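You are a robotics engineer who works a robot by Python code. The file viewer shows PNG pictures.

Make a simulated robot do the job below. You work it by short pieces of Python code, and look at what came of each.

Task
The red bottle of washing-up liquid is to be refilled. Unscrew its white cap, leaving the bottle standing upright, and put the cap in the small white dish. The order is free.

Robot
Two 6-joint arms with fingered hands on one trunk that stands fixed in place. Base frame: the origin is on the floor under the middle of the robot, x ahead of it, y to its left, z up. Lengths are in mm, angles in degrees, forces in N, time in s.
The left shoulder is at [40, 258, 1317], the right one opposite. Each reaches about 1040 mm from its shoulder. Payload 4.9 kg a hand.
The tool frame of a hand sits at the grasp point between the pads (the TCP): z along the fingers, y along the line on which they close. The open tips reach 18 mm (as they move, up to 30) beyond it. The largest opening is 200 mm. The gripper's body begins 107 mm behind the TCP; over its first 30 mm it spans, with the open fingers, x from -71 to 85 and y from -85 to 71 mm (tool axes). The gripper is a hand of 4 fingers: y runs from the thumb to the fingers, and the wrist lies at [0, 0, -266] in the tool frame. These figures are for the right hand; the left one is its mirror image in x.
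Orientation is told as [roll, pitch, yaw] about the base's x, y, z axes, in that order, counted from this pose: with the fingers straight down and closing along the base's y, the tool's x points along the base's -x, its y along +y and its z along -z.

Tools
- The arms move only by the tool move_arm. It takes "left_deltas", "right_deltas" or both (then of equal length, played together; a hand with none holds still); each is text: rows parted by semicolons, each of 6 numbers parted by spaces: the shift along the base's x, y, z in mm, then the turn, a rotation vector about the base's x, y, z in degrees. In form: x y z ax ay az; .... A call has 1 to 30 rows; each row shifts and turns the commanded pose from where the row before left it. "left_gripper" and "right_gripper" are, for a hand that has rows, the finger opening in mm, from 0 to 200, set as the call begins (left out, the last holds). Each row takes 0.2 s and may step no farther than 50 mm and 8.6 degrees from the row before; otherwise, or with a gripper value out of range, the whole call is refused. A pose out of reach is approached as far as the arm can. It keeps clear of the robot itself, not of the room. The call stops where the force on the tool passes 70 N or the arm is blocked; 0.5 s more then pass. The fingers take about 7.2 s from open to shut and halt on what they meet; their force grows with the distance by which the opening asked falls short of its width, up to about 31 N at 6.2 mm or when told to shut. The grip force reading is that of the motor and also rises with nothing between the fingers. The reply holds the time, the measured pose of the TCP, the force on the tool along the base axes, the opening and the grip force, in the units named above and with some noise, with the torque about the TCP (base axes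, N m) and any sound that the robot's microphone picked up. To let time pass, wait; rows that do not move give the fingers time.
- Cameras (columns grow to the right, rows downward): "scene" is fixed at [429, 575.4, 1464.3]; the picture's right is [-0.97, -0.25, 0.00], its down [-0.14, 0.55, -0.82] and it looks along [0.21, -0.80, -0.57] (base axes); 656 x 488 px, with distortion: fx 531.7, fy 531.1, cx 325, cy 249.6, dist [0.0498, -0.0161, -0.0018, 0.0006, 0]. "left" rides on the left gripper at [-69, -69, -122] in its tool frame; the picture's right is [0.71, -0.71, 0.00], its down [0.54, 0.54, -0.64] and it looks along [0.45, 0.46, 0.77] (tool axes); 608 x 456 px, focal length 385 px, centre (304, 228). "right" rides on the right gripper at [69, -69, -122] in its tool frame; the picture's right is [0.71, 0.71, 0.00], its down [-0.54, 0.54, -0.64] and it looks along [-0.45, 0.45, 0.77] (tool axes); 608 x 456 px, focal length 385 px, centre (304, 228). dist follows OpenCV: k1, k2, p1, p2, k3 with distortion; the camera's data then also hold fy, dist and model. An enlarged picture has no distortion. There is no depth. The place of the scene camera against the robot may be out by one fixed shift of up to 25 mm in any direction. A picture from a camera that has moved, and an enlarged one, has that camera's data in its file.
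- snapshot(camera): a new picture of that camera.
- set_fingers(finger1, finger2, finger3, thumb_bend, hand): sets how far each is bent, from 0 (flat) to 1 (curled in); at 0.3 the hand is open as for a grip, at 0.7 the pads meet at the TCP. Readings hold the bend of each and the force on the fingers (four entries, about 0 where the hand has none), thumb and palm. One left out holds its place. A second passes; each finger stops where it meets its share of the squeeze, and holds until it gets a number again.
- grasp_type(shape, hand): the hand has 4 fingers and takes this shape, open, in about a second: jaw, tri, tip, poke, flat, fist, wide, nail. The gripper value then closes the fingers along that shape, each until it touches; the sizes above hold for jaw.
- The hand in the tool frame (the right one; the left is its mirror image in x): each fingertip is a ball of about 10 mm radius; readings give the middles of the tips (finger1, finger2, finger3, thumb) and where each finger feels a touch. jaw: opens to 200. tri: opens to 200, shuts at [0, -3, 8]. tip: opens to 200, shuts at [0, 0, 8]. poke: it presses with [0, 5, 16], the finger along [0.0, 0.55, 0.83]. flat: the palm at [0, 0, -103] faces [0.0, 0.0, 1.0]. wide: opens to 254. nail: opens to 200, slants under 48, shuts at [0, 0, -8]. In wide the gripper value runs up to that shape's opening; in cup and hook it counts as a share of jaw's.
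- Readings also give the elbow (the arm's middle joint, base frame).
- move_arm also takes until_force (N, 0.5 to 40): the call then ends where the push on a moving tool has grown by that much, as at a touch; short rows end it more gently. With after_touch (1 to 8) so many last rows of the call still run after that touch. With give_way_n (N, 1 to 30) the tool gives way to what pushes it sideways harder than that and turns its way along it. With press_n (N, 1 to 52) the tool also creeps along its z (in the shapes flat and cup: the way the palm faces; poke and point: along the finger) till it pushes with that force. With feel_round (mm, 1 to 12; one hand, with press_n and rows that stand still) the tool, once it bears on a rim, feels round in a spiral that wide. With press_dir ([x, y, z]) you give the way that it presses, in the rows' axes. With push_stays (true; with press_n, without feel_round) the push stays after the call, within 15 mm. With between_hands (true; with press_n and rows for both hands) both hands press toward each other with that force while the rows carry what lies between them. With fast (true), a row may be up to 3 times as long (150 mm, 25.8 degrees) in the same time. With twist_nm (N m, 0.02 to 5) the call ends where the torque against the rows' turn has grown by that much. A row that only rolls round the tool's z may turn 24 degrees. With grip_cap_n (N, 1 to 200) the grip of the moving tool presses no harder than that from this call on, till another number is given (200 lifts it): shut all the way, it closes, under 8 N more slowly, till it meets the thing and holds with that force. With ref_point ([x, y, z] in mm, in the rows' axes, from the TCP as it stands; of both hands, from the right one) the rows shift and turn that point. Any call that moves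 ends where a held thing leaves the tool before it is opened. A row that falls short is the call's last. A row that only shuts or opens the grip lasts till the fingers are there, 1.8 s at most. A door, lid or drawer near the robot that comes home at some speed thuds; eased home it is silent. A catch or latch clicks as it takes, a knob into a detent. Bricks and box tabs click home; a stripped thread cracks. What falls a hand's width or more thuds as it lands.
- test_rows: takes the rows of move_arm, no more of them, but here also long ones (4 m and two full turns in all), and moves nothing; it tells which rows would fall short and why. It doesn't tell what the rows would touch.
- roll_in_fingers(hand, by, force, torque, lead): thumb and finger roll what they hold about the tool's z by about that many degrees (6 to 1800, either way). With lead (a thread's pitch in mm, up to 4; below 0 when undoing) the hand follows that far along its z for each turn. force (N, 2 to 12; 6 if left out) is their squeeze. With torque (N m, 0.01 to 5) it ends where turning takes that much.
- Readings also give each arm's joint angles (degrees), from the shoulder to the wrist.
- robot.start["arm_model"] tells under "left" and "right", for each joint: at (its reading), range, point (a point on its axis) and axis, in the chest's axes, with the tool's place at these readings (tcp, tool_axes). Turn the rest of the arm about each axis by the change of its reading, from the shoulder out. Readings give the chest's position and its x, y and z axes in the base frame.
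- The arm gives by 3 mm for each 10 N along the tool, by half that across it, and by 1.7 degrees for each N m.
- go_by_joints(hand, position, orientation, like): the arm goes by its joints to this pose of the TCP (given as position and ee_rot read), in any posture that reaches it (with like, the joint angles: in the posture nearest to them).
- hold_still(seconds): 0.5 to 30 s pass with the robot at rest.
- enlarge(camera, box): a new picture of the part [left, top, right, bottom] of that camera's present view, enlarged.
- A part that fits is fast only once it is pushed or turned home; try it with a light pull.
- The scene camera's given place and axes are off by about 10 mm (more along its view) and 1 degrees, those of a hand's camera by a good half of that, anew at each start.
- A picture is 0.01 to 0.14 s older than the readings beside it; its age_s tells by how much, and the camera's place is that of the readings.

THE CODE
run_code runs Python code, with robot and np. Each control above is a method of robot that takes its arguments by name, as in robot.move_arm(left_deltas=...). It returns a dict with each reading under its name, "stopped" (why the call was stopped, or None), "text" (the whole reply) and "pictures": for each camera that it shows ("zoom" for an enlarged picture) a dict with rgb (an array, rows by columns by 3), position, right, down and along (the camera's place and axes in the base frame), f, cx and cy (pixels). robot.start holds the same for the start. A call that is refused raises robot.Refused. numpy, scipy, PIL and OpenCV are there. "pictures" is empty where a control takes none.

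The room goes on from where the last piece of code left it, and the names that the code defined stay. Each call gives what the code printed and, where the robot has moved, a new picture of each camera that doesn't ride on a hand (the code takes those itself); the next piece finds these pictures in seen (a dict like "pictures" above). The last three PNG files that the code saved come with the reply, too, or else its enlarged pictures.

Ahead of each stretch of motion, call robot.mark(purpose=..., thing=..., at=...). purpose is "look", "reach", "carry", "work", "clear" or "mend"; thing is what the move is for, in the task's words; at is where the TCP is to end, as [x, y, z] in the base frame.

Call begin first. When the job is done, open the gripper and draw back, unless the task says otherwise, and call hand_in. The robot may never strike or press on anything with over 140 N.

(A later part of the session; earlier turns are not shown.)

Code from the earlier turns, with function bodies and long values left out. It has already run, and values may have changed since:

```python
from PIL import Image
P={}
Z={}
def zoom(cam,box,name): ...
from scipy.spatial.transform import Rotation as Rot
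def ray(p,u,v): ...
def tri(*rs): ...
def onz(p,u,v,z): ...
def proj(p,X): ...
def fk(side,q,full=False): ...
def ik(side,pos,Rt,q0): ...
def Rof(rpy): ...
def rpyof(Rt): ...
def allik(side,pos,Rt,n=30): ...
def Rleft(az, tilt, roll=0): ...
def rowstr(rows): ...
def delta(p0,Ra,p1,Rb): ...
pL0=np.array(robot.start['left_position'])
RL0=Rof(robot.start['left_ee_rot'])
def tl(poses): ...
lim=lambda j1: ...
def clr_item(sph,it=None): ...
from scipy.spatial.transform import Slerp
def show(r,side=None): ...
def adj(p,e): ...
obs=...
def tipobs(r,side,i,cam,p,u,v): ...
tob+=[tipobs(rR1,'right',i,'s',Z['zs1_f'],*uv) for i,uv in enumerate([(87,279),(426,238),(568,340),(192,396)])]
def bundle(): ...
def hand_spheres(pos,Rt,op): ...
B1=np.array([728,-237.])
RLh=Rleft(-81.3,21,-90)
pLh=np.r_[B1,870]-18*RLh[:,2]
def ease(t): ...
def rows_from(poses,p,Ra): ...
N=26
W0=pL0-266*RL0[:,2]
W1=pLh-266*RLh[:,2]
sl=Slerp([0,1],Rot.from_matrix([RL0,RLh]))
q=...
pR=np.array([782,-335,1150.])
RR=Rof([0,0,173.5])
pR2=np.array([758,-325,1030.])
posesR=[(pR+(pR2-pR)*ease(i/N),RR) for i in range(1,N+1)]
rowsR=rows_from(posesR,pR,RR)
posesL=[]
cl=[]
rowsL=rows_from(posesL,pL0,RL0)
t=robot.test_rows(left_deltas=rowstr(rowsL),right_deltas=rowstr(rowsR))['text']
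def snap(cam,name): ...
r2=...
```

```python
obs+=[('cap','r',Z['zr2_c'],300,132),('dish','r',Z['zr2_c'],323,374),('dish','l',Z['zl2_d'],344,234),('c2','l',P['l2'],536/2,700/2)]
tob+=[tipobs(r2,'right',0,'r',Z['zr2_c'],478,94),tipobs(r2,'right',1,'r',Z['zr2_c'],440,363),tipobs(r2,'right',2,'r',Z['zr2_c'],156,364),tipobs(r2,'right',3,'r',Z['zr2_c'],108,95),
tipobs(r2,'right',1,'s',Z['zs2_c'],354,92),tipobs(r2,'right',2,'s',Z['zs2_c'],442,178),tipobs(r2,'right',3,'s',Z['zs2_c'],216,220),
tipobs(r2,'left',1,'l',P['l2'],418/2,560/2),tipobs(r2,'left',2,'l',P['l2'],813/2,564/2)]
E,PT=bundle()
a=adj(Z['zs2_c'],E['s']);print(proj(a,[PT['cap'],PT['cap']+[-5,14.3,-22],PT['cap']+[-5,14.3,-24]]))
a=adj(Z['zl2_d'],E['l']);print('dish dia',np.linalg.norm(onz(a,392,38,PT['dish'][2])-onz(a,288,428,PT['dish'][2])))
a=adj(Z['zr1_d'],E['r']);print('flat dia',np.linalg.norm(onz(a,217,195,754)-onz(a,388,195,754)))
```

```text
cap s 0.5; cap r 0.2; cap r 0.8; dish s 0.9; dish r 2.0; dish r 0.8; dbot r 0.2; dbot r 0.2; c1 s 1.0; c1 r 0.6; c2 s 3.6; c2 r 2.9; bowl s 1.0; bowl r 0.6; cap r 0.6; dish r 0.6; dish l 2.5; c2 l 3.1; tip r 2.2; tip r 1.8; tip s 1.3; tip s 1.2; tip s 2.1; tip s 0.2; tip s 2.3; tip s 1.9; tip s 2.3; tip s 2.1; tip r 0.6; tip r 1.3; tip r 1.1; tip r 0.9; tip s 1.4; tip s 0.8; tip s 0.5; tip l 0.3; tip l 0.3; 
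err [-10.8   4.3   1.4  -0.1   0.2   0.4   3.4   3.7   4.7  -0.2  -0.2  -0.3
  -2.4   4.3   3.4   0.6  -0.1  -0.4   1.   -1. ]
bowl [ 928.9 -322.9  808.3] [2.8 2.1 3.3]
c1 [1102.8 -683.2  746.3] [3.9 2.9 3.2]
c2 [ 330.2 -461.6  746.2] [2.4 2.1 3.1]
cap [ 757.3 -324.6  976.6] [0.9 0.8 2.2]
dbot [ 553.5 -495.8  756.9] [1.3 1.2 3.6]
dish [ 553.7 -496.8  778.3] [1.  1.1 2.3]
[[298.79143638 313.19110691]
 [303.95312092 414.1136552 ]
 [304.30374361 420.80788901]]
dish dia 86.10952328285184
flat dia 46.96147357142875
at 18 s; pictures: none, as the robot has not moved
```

```python
CMD={'left':[pLh.copy(),RLh.copy()],'right':[pR2.copy(),RR.copy()]}
def line(side,p1,Rb=None,n=6,start=None):
    p0,Ra=start or CMD[side];Rb=Ra if Rb is None else Rb;sl=Slerp([0,1],Rot.from_matrix([Ra,Rb]))
    return [(p0+(np.array(p1,float)-p0)*ease(i/n),sl(ease(i/n)).as_matrix()) for i in range(1,n+1)]
def go(side,poses,grip=None,**kw):
    rows=rows_from(poses,*CMD[side]);k={side+'_deltas':rowstr(rows)}
    if grip is not None:k[side+'_gripper']=grip
    r=robot.move_arm(**k,**kw)
    CMD[side]=[np.array(poses[-1][0]),poses[-1][1]] if not r['stopped'] else [np.array(r[side+'_position']),Rof(r[side+'_ee_rot'])]
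    return r
robot.mark(purpose='reach',thing='white cap',at=[757.4,-324.7,976])
r=go('right',line('right',[757.4,-324.7,975.8],n=6),grip=42);show(r,'right')
if not r['stopped']:
    r=go('right',[tuple(CMD['right'])],grip=0);show(r,'right')
r3=r;snap('right','r3');zoom('scene',[235,135,335,235],'zs3');
```

```text
stopped: None
time_s: 19.9
right_position: [758.2, -325.1, 977.0]
right_ee_rot: [-0.1, 0.1, 173.3]
right_force: [0.3, 0.6, -0.5]
right_torque: [0.01, 0.01, -0.01]
right_opening: 43.1
right_gripper_force: 0.0
right_bend: [0.62, 0.62, 0.62, 0.61]
right_finger forces: [0.0, 0.1, 0.1, 0.0, 0.1, 0.0]
right_fingertips: [[30.2, 1.3, 8.2], [0.0, 31.2, 8.2], [-30.2, 0.2, 8.3], [0.2, -31.3, 8.3]]
right_joint angles: [57.6, 6.0, 0.0, 51.0, 57.0, -139.4, 146.2]
right joints allow a turn about the tool's z of: [20.0, -310.0]
stopped: None
time_s: 21.9
right_position: [759.4, -325.0, 976.6]
right_ee_rot: [0.0, 0.0, 173.3]
right_force: [0.6, 0.1, -1.9]
right_mean force: [0.04, -0.15, 0.15]
right_torque: [0.0, 0.01, 0.02]
right_opening: 25.3
right_gripper_force: 30.6
right_bend: [0.66, 0.65, 0.66, 0.65]
right_finger forces: [28.7, 29.2, 27.1, 0.0, 30.0, 0.0]
right_fingertips: [[21.1, 1.2, 8.0], [0.6, 22.3, 8.0], [-20.5, -1.3, 7.8], [0.4, -20.8, 7.2]]
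right_touch: [[15.8, 0.2, 8.5], [-1.2, 15.0, 8.7], [-15.4, -0.1, 7.9], [1.0, -14.3, 6.6]]
right_joint angles: [57.8, 5.9, 0.0, 50.6, 56.6, -139.1, 146.0]
right joints allow a turn about the tool's z of: [20.0, -310.0]
zs3 (489, 656, 3) {'position': array([ 429. ,  575.4, 1464.3]), 'right': array([-0.967 , -0.2548,  0.    ]), 'down': array([-0.1445,  0.5481, -0.8238]), 'along': array([ 0.2099, -0.7966, -0.5668]), 'f': 2604.6, 'cx': 523.5, 'cy': 560.0, 'age_s': 0.054}
at 22 s; pictures: scene, r3.png, zs3.png
```

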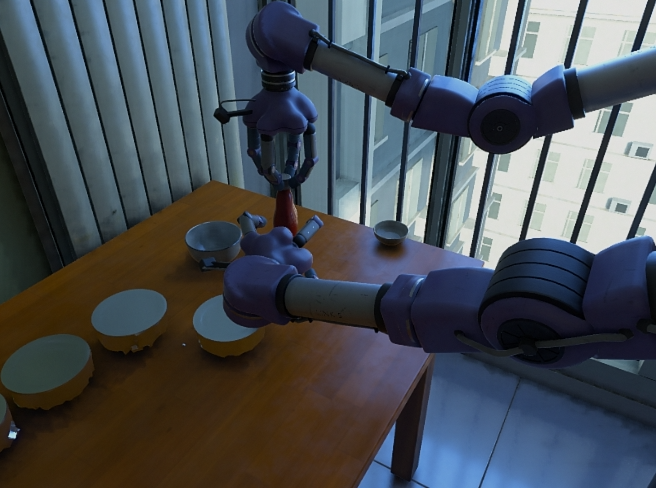

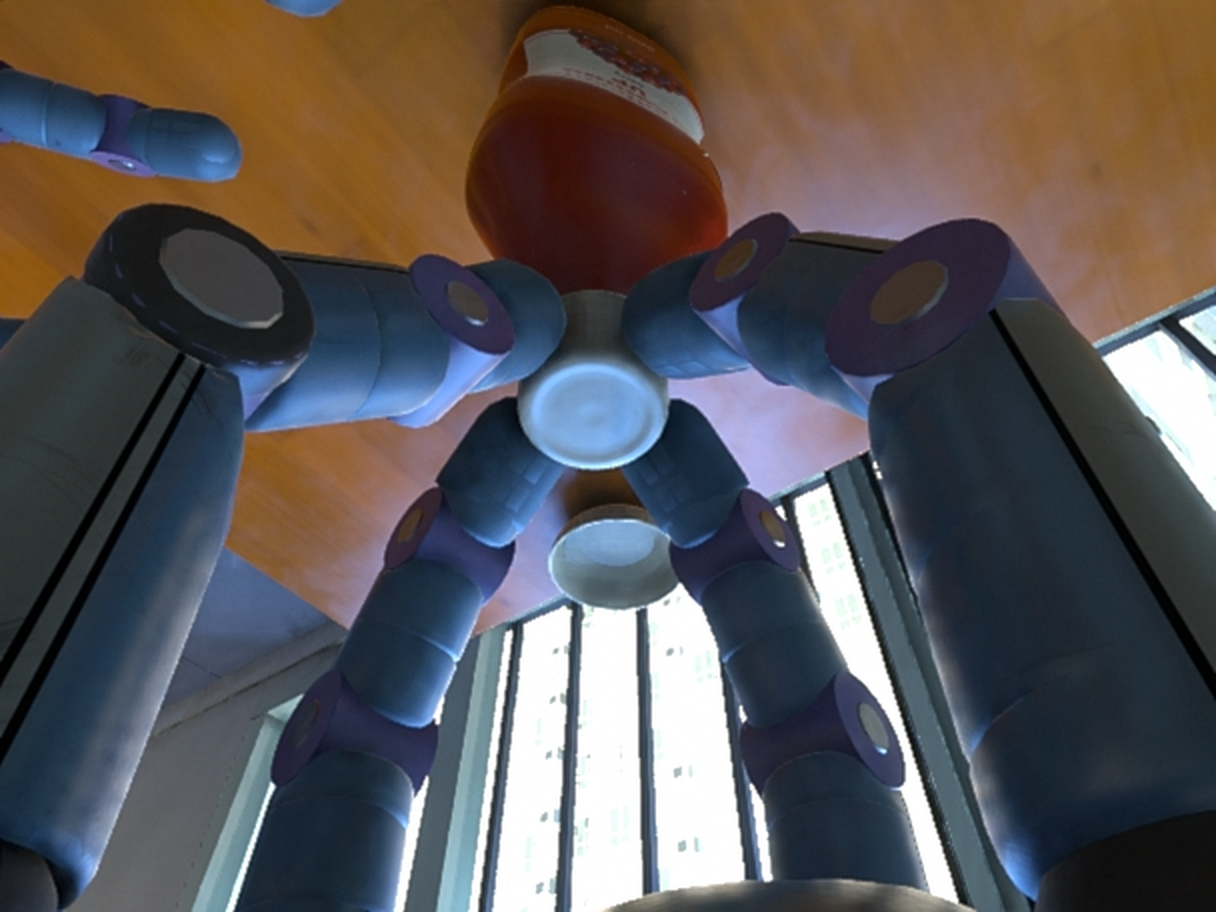

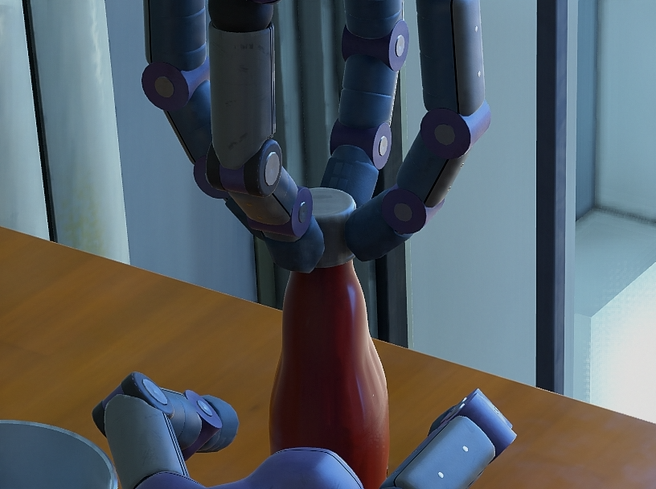

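```python
C0=CMD['right'][0].copy();B1=np.array([726.2,-226.5])
al=np.array([np.cos(np.radians(-81.3)),np.sin(np.radians(-81.3))]);la=np.array([-al[1],al[0]])
d=C0[:2]-B1;da,dl=d@al,d@la;print(da,dl)
poses=[(C0+[0,0,3],RR)];n=12
for i in range(1,n+1):
    s=ease(i/n);s2=ease(min(1,i/n*1.7))
    poses.append((np.r_[B1+al*da*(1-s)+la*dl*(1-s2),C0[2]+(7 if 1<i<n-1 else 6 if i<n else 4)],Rof([0,0,173.5-6*s2])))
poses+=[(np.r_[B1,C0[2]+h],poses[-1][1]) for h in(1.5,0)]
print(ik('right',*poses[-4],r['right_joint angles']))
t=robot.test_rows(right_deltas=rowstr(rows_from(poses,*CMD['right'])))['text'];print(t)
if 'every row' in t:
    robot.mark(purpose='carry',thing='red bottle',at=[*B1,C0[2]])
    r=go('right',poses);show(r);snap('right','r4');snap('left','l4')
```

```text
101.78943727632594 15.987196720153918
(array([  51.4,   -2.9,    0. ,   63.4,   62.6, -153.3,  168.6]), 0.0)
every row is in reach
right fingertips at the last pose, as now bent (base frame): [[747.0, -232.0, 968.0], [722.0, -248.0, 968.0], [706.0, -221.0, 968.0], [731.0, -206.0, 969.0]]
stopped: None
time_s: 26.1
left_position: [725.3, -220.2, 876.8]
left_ee_rot: [-61.6, 41.4, 28.2]
left_force: [-0.1, 0.7, 0.0]
left_torque: [0.03, 0.04, -0.03]
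left_opening: 115.8
left_gripper_force: 0.0
left_bend: [0.47, 0.47, 0.47, 0.47]
left_finger forces: [0.0, 0.0, 0.1, 0.1, 0.0, 0.1]
left_fingertips: [[-66.8, -0.4, 7.6], [-0.4, 67.9, 8.5], [66.7, 0.1, 7.6], [-0.2, -68.2, 8.3]]
left_joint angles: [51.3, -17.9, 0.0, 19.7, 83.2, -70.7, 146.1]
right_position: [727.6, -226.5, 976.2]
right_ee_rot: [-0.2, -0.1, 167.7]
right_force: [0.5, -0.7, -4.2]
right_torque: [-0.01, 0.0, 0.0]
right_opening: 25.3
right_gripper_force: 31.5
right_bend: [0.66, 0.65, 0.66, 0.65]
right_finger forces: [29.2, 30.6, 27.6, 0.0, 31.2, 0.0]
right_fingertips: [[20.9, -0.3, 8.1], [0.5, 20.7, 8.4], [-21.1, 0.0, 7.8], [0.4, -20.8, 7.2]]
right_touch: [[15.0, 0.1, 8.3], [-0.4, 14.8, 8.3], [-14.5, 0.7, 8.2], [0.7, -15.4, 6.6]]
right_joint angles: [51.2, -3.0, 0.0, 62.9, 61.3, -151.6, 167.1]
right joints allow a turn about the tool's z of: [0.0, -340.0]
at 26 s; pictures: scene, r4.png, l4.png
```

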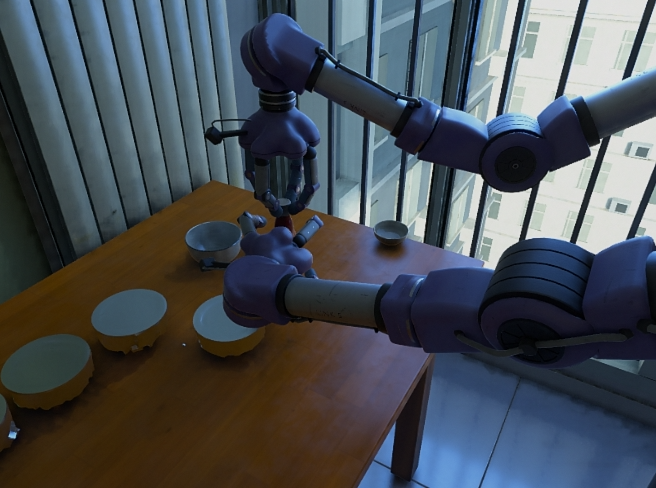

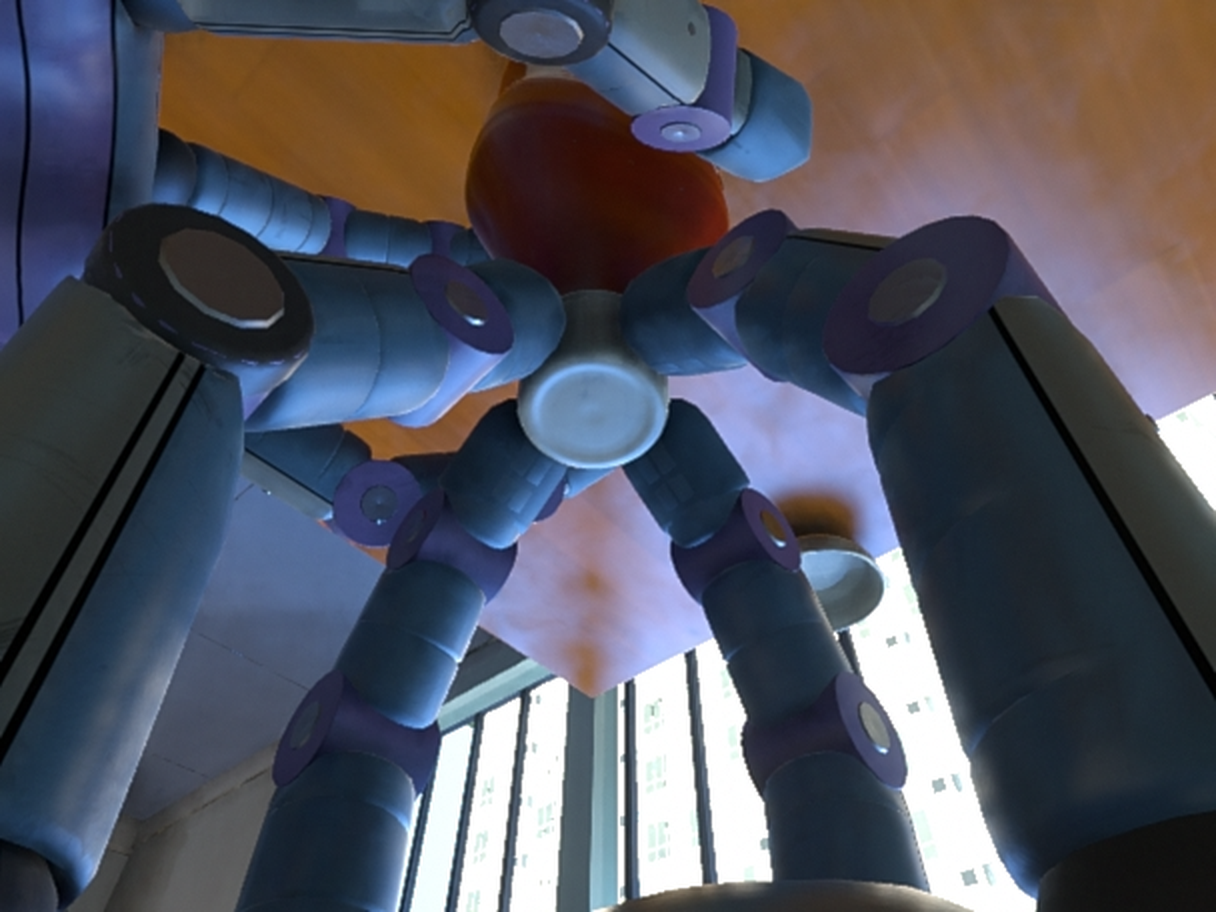

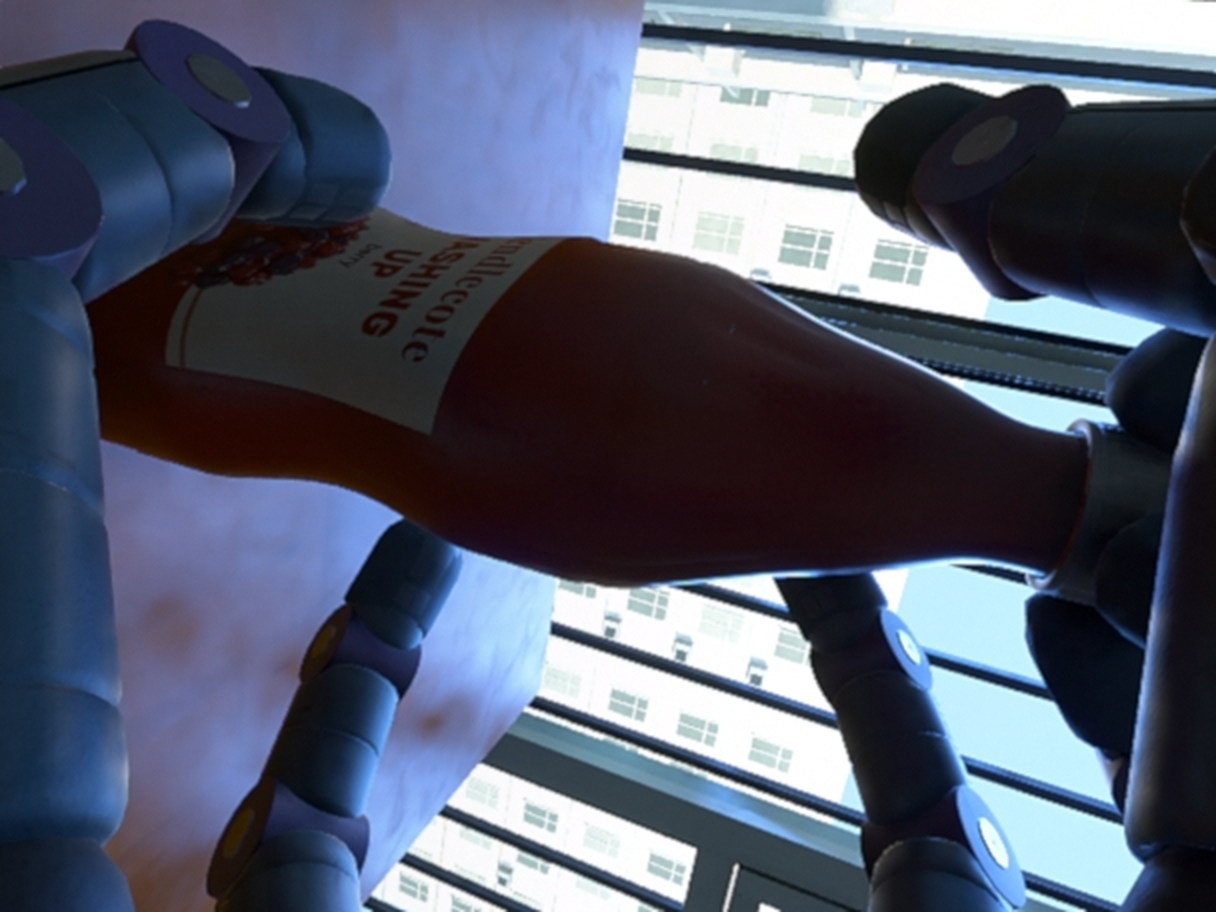

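```python
robot.mark(purpose='reach',thing='red bottle',at=[float(x) for x in pLh])
z6='0 0 0 0 0 0'
r=robot.move_arm(right_deltas='0 0 -0.7 0 0 0; 0 0 -0.6 0 0 0; '+'; '.join([z6]*11),left_deltas='; '.join([z6]*13),left_gripper=0);show(r)
CMD['right'][0]=CMD['right'][0]+[0,0,-1.3]
r5=r;snap('right','r5');snap('left','l5');
```

```text
stopped: None
time_s: 31.2
left_position: [725.6, -220.7, 877.1]
left_ee_rot: [-61.4, 41.2, 28.2]
left_force: [1.2, -1.8, 1.3]
left_mean force: [1.68, -2.06, 0.37]
left_torque: [0.17, -0.04, -0.02]
left_opening: 61.8
left_gripper_force: 30.4
left_bend: [0.59, 0.59, 0.6, 0.58]
left_finger forces: [31.3, 30.1, 29.4, 0.0, 30.4, 0.1]
left_fingertips: [[-37.8, -3.0, 6.7], [4.2, 38.8, 7.4], [37.1, 2.2, 6.9], [-0.5, -38.3, 7.1]]
left_touch: [[-32.8, 0.1, 6.9], [-0.7, 34.9, 6.6], [31.9, -0.8, 6.2], [3.1, -31.9, 7.4]]
left_joint angles: [51.5, -18.0, 0.0, 19.7, 82.9, -70.6, 146.2]
right_position: [727.1, -225.2, 975.1]
right_ee_rot: [-0.3, -0.1, 167.7]
right_force: [-1.6, 2.7, -1.0]
right_mean force: [-1.69, 2.02, -1.35]
right_torque: [0.05, 0.02, 0.02]
right_opening: 25.4
right_gripper_force: 30.9
right_bend: [0.66, 0.66, 0.66, 0.65]
right_finger forces: [28.7, 30.1, 28.7, 0.1, 32.5, 0.0]
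right_fingertips: [[20.9, -0.3, 8.1], [0.5, 20.7, 8.4], [-21.1, 0.0, 7.8], [0.4, -20.8, 7.2]]
right_touch: [[15.2, -0.6, 9.1], [-1.0, 15.2, 8.6], [-14.6, 0.0, 8.5], [1.5, -15.3, 6.4]]
right_joint angles: [51.1, -3.0, 0.0, 63.0, 61.5, -151.6, 167.1]
left joints allow a turn about the tool's z of: [320.0, -20.0]
right joints allow a turn about the tool's z of: [0.0, -340.0]
at 31 s; pictures: scene, r5.png, l5.png
```

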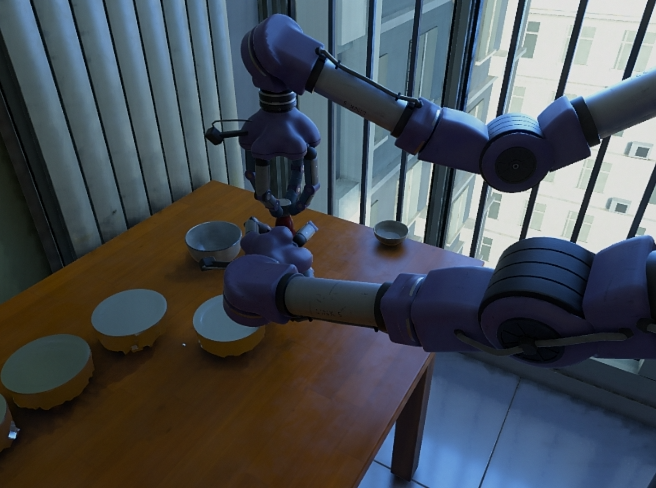

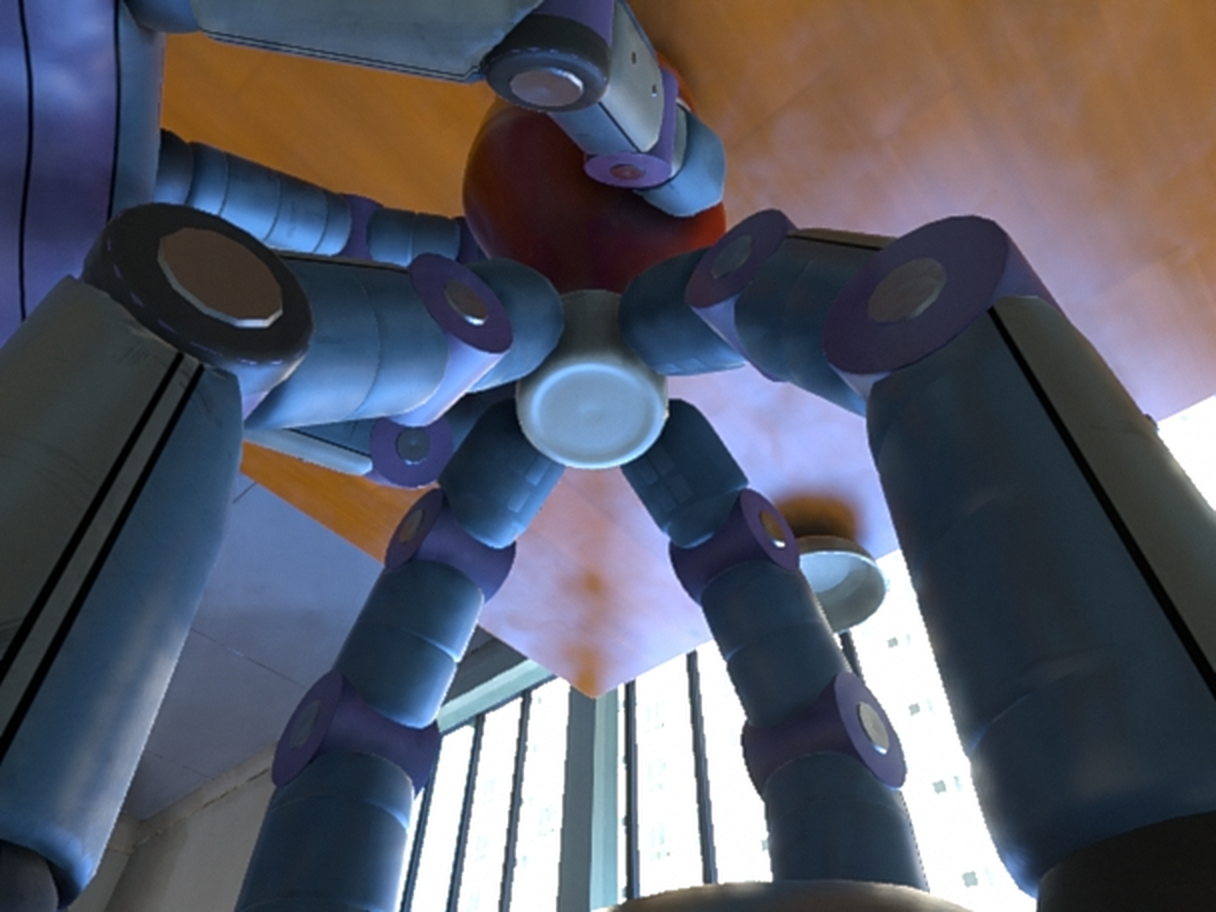

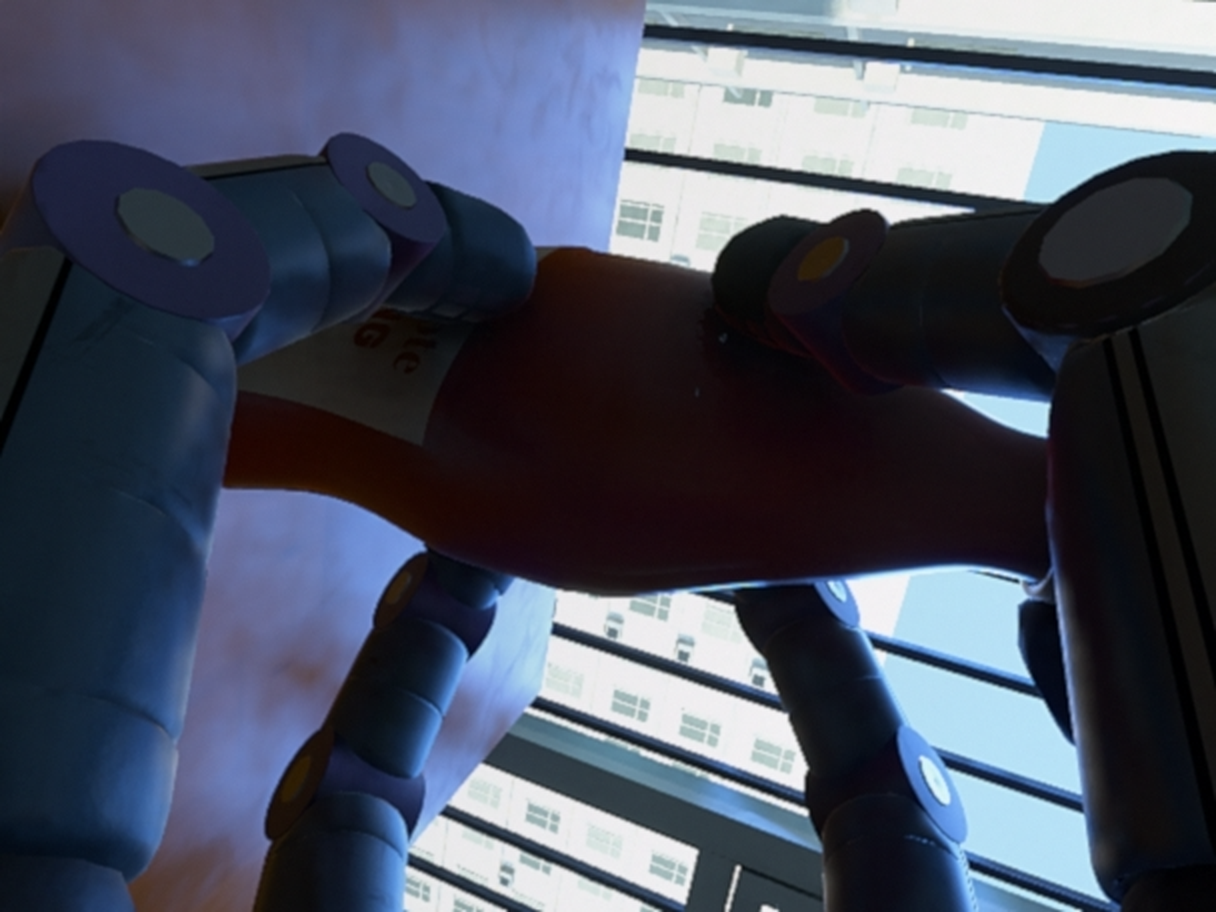

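```python
def turn(angs,pitch=3.0):
    p,Ra=CMD['right'];out=[];a=0
    for d in angs:
        a+=d;out.append((p+[0,0,pitch*a/360],Rot.from_euler('z',a,degrees=True).as_matrix()@Ra))
    return out
print(robot.test_rows(right_deltas='0 0 1 0 0 110;0 0 1 0 0 110;0 0 1 0 0 112')['text'])
robot.mark(purpose='work',thing='white cap',at=[float(x) for x in CMD['right'][0]])
r=go('right',turn([3,5,6,7,8,8,8,8,8]),twist_nm=2.5);show(r);snap('right','r6');snap('left','l6');
```

```text
every row is in reach
right fingertips at the last pose, as now bent (base frame): [[742.0, -240.0, 970.0], [713.0, -242.0, 970.0], [711.0, -213.0, 970.0], [740.0, -210.0, 971.0]]
stopped: None
time_s: 33.5
left_position: [726.6, -220.6, 879.0]
left_ee_rot: [-61.6, 41.1, 28.6]
left_force: [2.3, -2.1, 1.4]
left_torque: [0.02, -0.14, 0.05]
left_opening: 61.9
left_gripper_force: 31.6
left_bend: [0.59, 0.58, 0.6, 0.58]
left_finger forces: [36.2, 35.4, 33.1, 0.1, 34.5, 0.0]
left_fingertips: [[-38.7, -2.1, 6.8], [4.3, 39.4, 7.4], [37.1, 2.2, 6.9], [0.2, -36.6, 7.1]]
left_touch: [[-34.1, 0.7, 5.8], [0.3, 35.0, 6.9], [32.4, -1.2, 5.4], [3.1, -32.2, 7.3]]
left_joint angles: [50.4, -18.0, 0.0, 21.5, 82.4, -70.7, 147.0]
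right_position: [726.0, -226.0, 976.3]
right_ee_rot: [-0.2, 0.1, -131.4]
right_force: [-0.2, 1.4, -1.8]
right_torque: [0.0, 0.01, -0.04]
right_opening: 25.3
right_gripper_force: 30.9
right_bend: [0.65, 0.66, 0.66, 0.65]
right_finger forces: [31.7, 30.2, 27.0, 0.0, 32.8, 0.0]
right_fingertips: [[21.8, -1.4, 9.0], [3.1, 20.8, 8.3], [-19.6, 1.1, 7.1], [0.4, -20.8, 7.2]]
right_touch: [[16.0, -1.7, 7.4], [0.9, 14.7, 8.3], [-14.5, 1.0, 6.3], [0.6, -14.3, 7.4]]
right_joint angles: [51.1, -3.1, 0.0, 63.1, 61.7, -151.9, 106.5]
right joints allow a turn about the tool's z of: [60.0, -270.0]
at 33 s; pictures: scene, r6.png, l6.png
```

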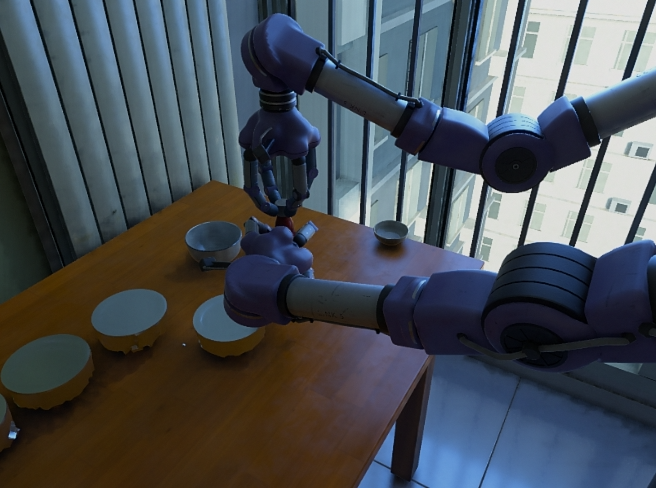

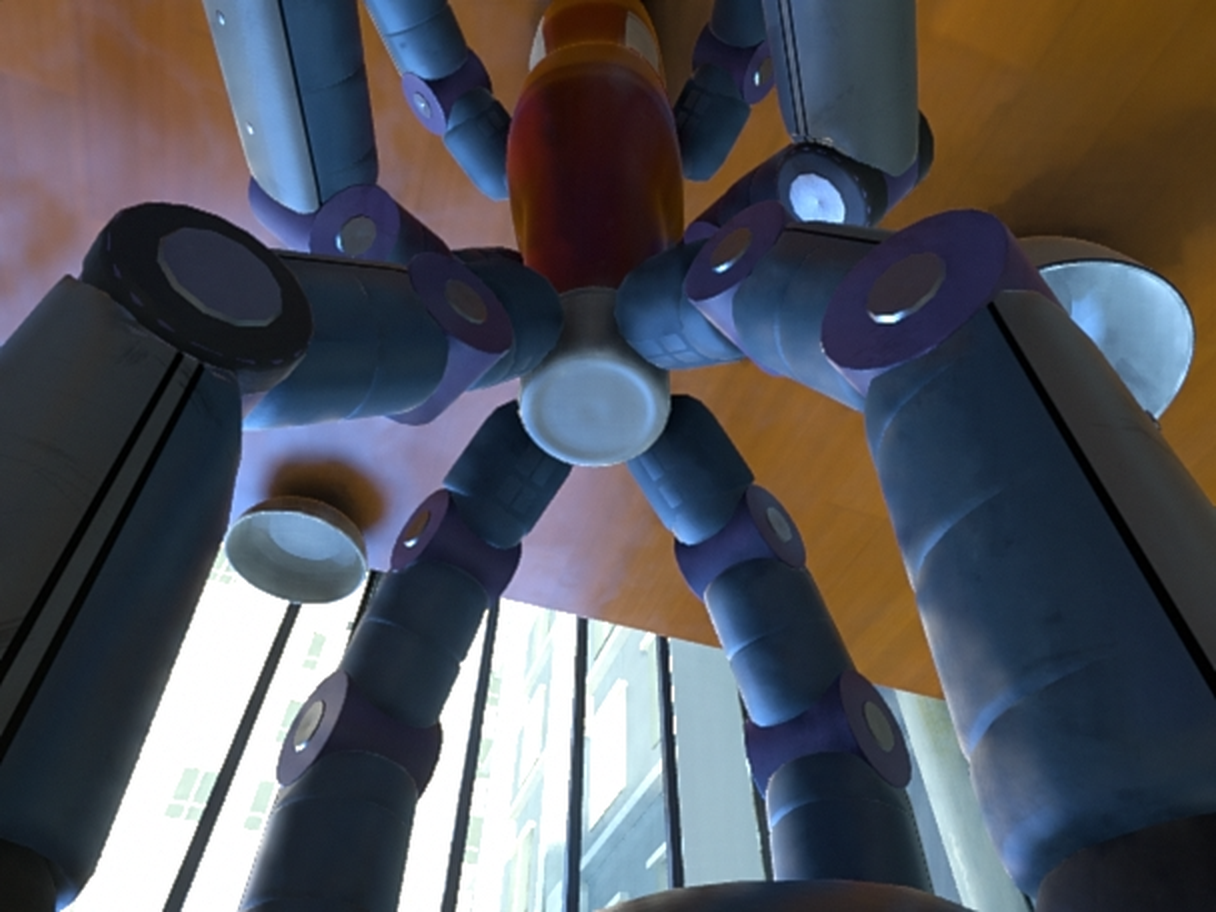

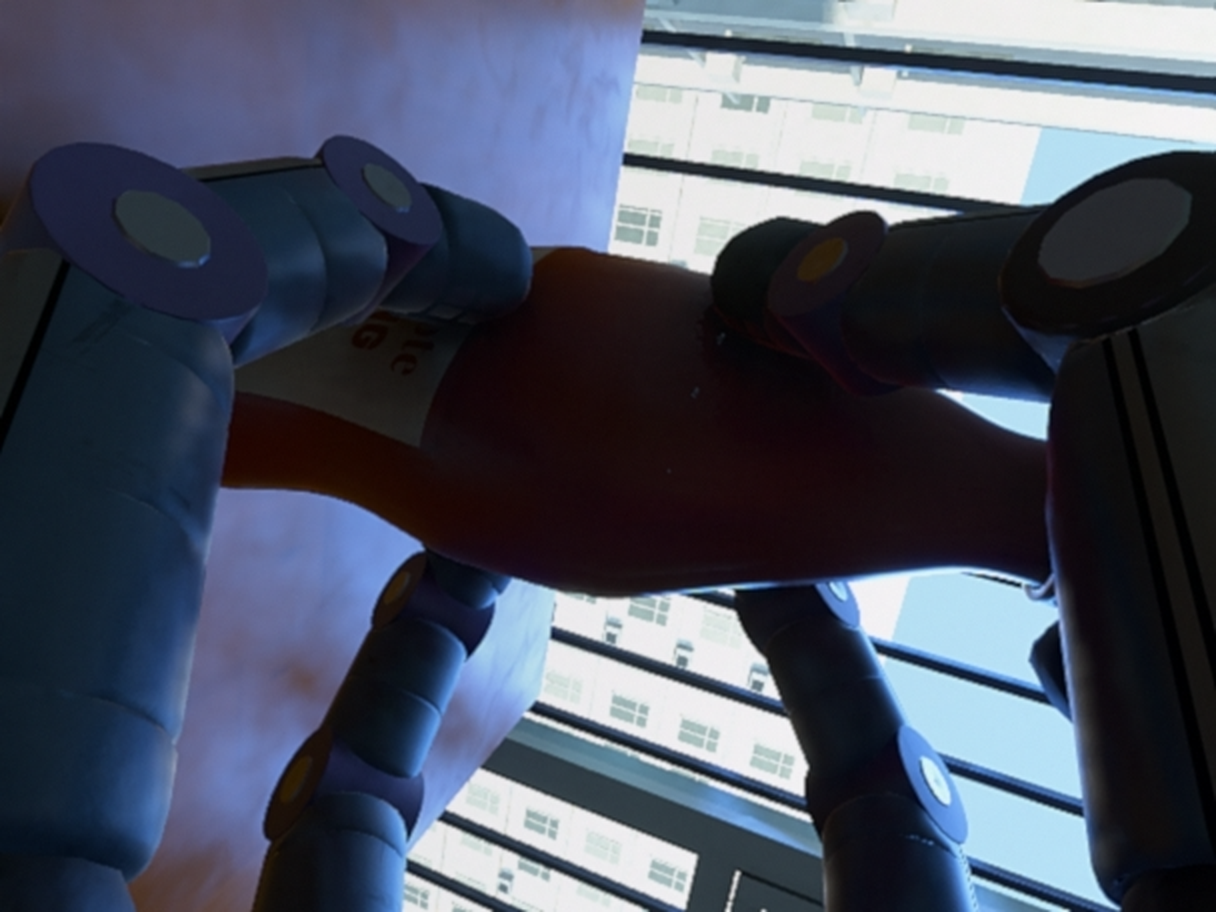

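```python
try:
    r=go('right',turn([10,16]+[20]*11+[16,8]),twist_nm=1.5);show(r);snap('right','r7');snap('left','l7');zoom('scene',[235,170,335,245],'zs7')
except robot.Refused as e: print('refused',e)
```

```text
stopped: None
time_s: 37.0
left_position: [726.4, -220.9, 879.1]
left_ee_rot: [-61.3, 41.2, 28.5]
left_force: [2.0, -2.8, -0.1]
left_torque: [0.09, -0.05, 0.02]
left_opening: 62.1
left_gripper_force: 31.1
left_bend: [0.59, 0.58, 0.6, 0.58]
left_finger forces: [37.2, 36.5, 32.9, 0.0, 34.9, 0.1]
left_fingertips: [[-38.7, -2.1, 6.8], [3.2, 40.1, 6.9], [37.1, 2.2, 6.9], [0.2, -36.6, 7.1]]
left_touch: [[-34.6, 0.5, 6.7], [-0.4, 35.5, 7.2], [30.8, -1.2, 5.6], [3.6, -32.4, 6.2]]
left_joint angles: [50.6, -18.1, 0.0, 21.2, 82.4, -70.7, 147.1]
right_position: [726.9, -225.7, 979.6]
right_ee_rot: [-0.1, 0.0, 138.9]
right_force: [-1.4, 3.2, -0.4]
right_torque: [0.05, 0.01, 0.0]
right_opening: 25.4
right_gripper_force: 30.9
right_bend: [0.66, 0.66, 0.66, 0.65]
right_finger forces: [28.1, 30.7, 31.4, 0.1, 31.9, 0.0]
right_fingertips: [[21.7, 0.4, 8.4], [-0.1, 20.9, 8.1], [-20.6, 0.1, 8.1], [0.4, -20.8, 7.2]]
right_touch: [[14.9, -1.1, 7.9], [-1.1, 15.0, 7.8], [-15.0, -0.3, 7.8], [1.2, -14.8, 7.2]]
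right_joint angles: [51.2, -3.2, 0.0, 63.3, 61.7, -152.4, -163.5]
right joints allow a turn about the tool's z of: [330.0, -10.0]
zs7 (489, 656, 3) {'position': array([ 429. ,  575.4, 1464.3]), 'right': array([-0.967 , -0.2548,  0.    ]), 'down': array([-0.1445,  0.5481, -0.8238]), 'along': array([ 0.2099, -0.7966, -0.5668]), 'f': 3466.3, 'cx': 588.2, 'cy': 518.4, 'age_s': 0.032}
at 37 s; pictures: scene, r7.png, l7.png, zs7.png
```

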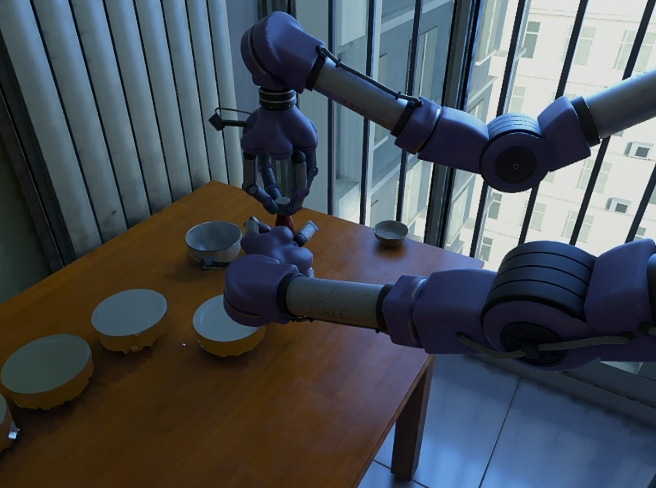

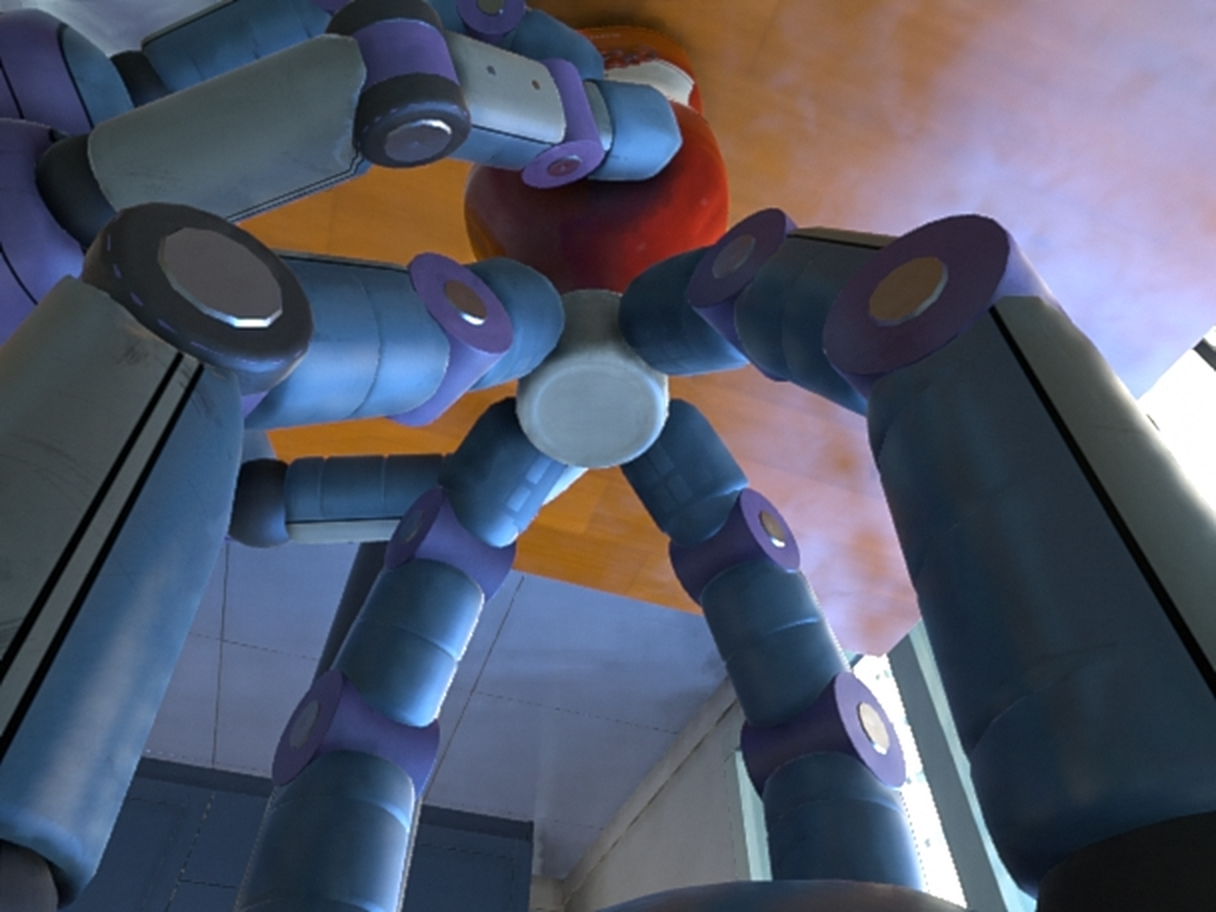

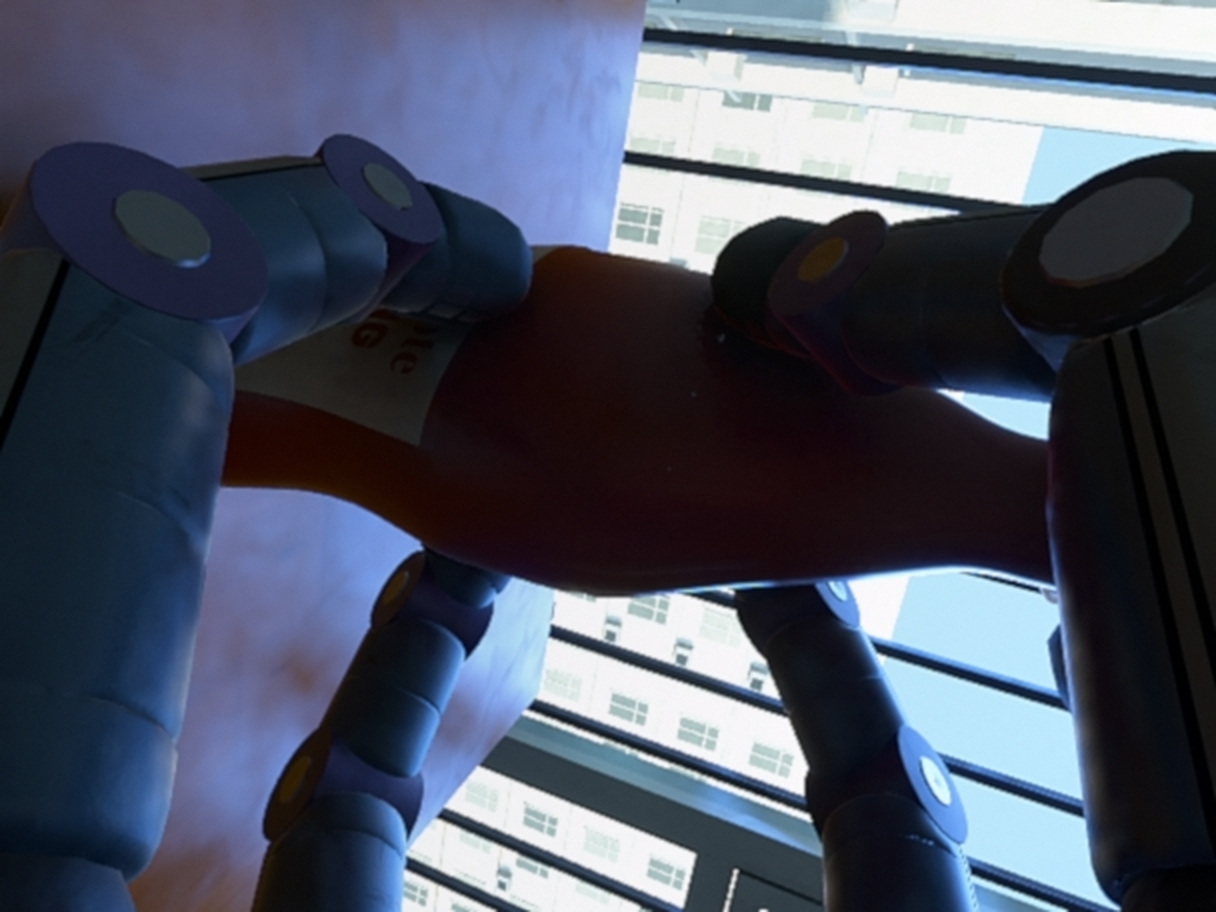

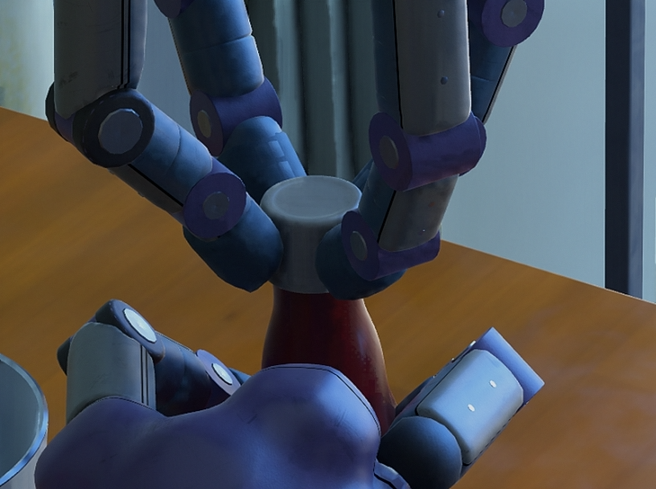

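```python
pC=CMD['right'][0].copy();RC=CMD['right'][1].copy();print(pC)
robot.mark(purpose='work',thing='white cap',at=[float(x) for x in pC+[0,0,8]])
r=go('right',[(pC+[0,0,h],RC) for h in(1.3,2.6,3.9,5.2,6.6,8)],until_force=4);show(r);snap('left','l8');zoom('scene',[235,170,335,245],'zs8');
```

```text
[ 726.2        -226.5         977.25833333]
stopped: None
time_s: 38.7
left_position: [726.2, -220.8, 879.1]
left_ee_rot: [-61.3, 41.2, 28.6]
left_force: [1.1, -1.4, 1.5]
left_torque: [0.08, -0.09, 0.02]
left_opening: 61.7
left_gripper_force: 31.0
left_bend: [0.59, 0.58, 0.6, 0.58]
left_finger forces: [37.3, 36.5, 33.6, 0.0, 34.8, 0.0]
left_fingertips: [[-38.7, -2.1, 6.8], [3.2, 40.1, 6.9], [37.1, 2.2, 6.9], [0.2, -36.6, 7.1]]
left_touch: [[-34.0, 1.0, 6.6], [-1.3, 35.4, 6.9], [30.4, -1.2, 4.9], [2.7, -31.7, 6.7]]
left_joint angles: [50.5, -18.1, 0.0, 21.3, 82.4, -70.8, 147.1]
right_position: [726.7, -225.6, 987.8]
right_ee_rot: [0.0, 0.1, 138.6]
right_force: [0.1, 1.8, -0.4]
right_torque: [0.07, 0.01, 0.01]
right_opening: 25.3
right_gripper_force: 30.9
right_bend: [0.66, 0.66, 0.66, 0.65]
right_finger forces: [28.6, 30.5, 30.7, 0.0, 32.5, 0.1]
right_fingertips: [[21.8, -0.1, 7.5], [-0.1, 20.9, 8.1], [-20.6, 0.1, 8.1], [0.4, -20.8, 7.2]]
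right_touch: [[14.7, -0.7, 8.1], [-0.9, 15.5, 7.9], [-15.5, -0.4, 8.0], [1.4, -14.0, 6.6]]
right_joint angles: [51.7, -3.2, 0.0, 63.7, 63.5, -154.5, -161.3]
right joints allow a turn about the tool's z of: [330.0, -10.0]
zs8 (489, 656, 3) {'position': array([ 429. ,  575.4, 1464.3]), 'right': array([-0.967 , -0.2548,  0.    ]), 'down': array([-0.1445,  0.5481, -0.8238]), 'along': array([ 0.2099, -0.7966, -0.5668]), 'f': 3466.3, 'cx': 588.2, 'cy': 518.4, 'age_s': 0.035}
at 39 s; pictures: scene, l8.png, zs8.png
```

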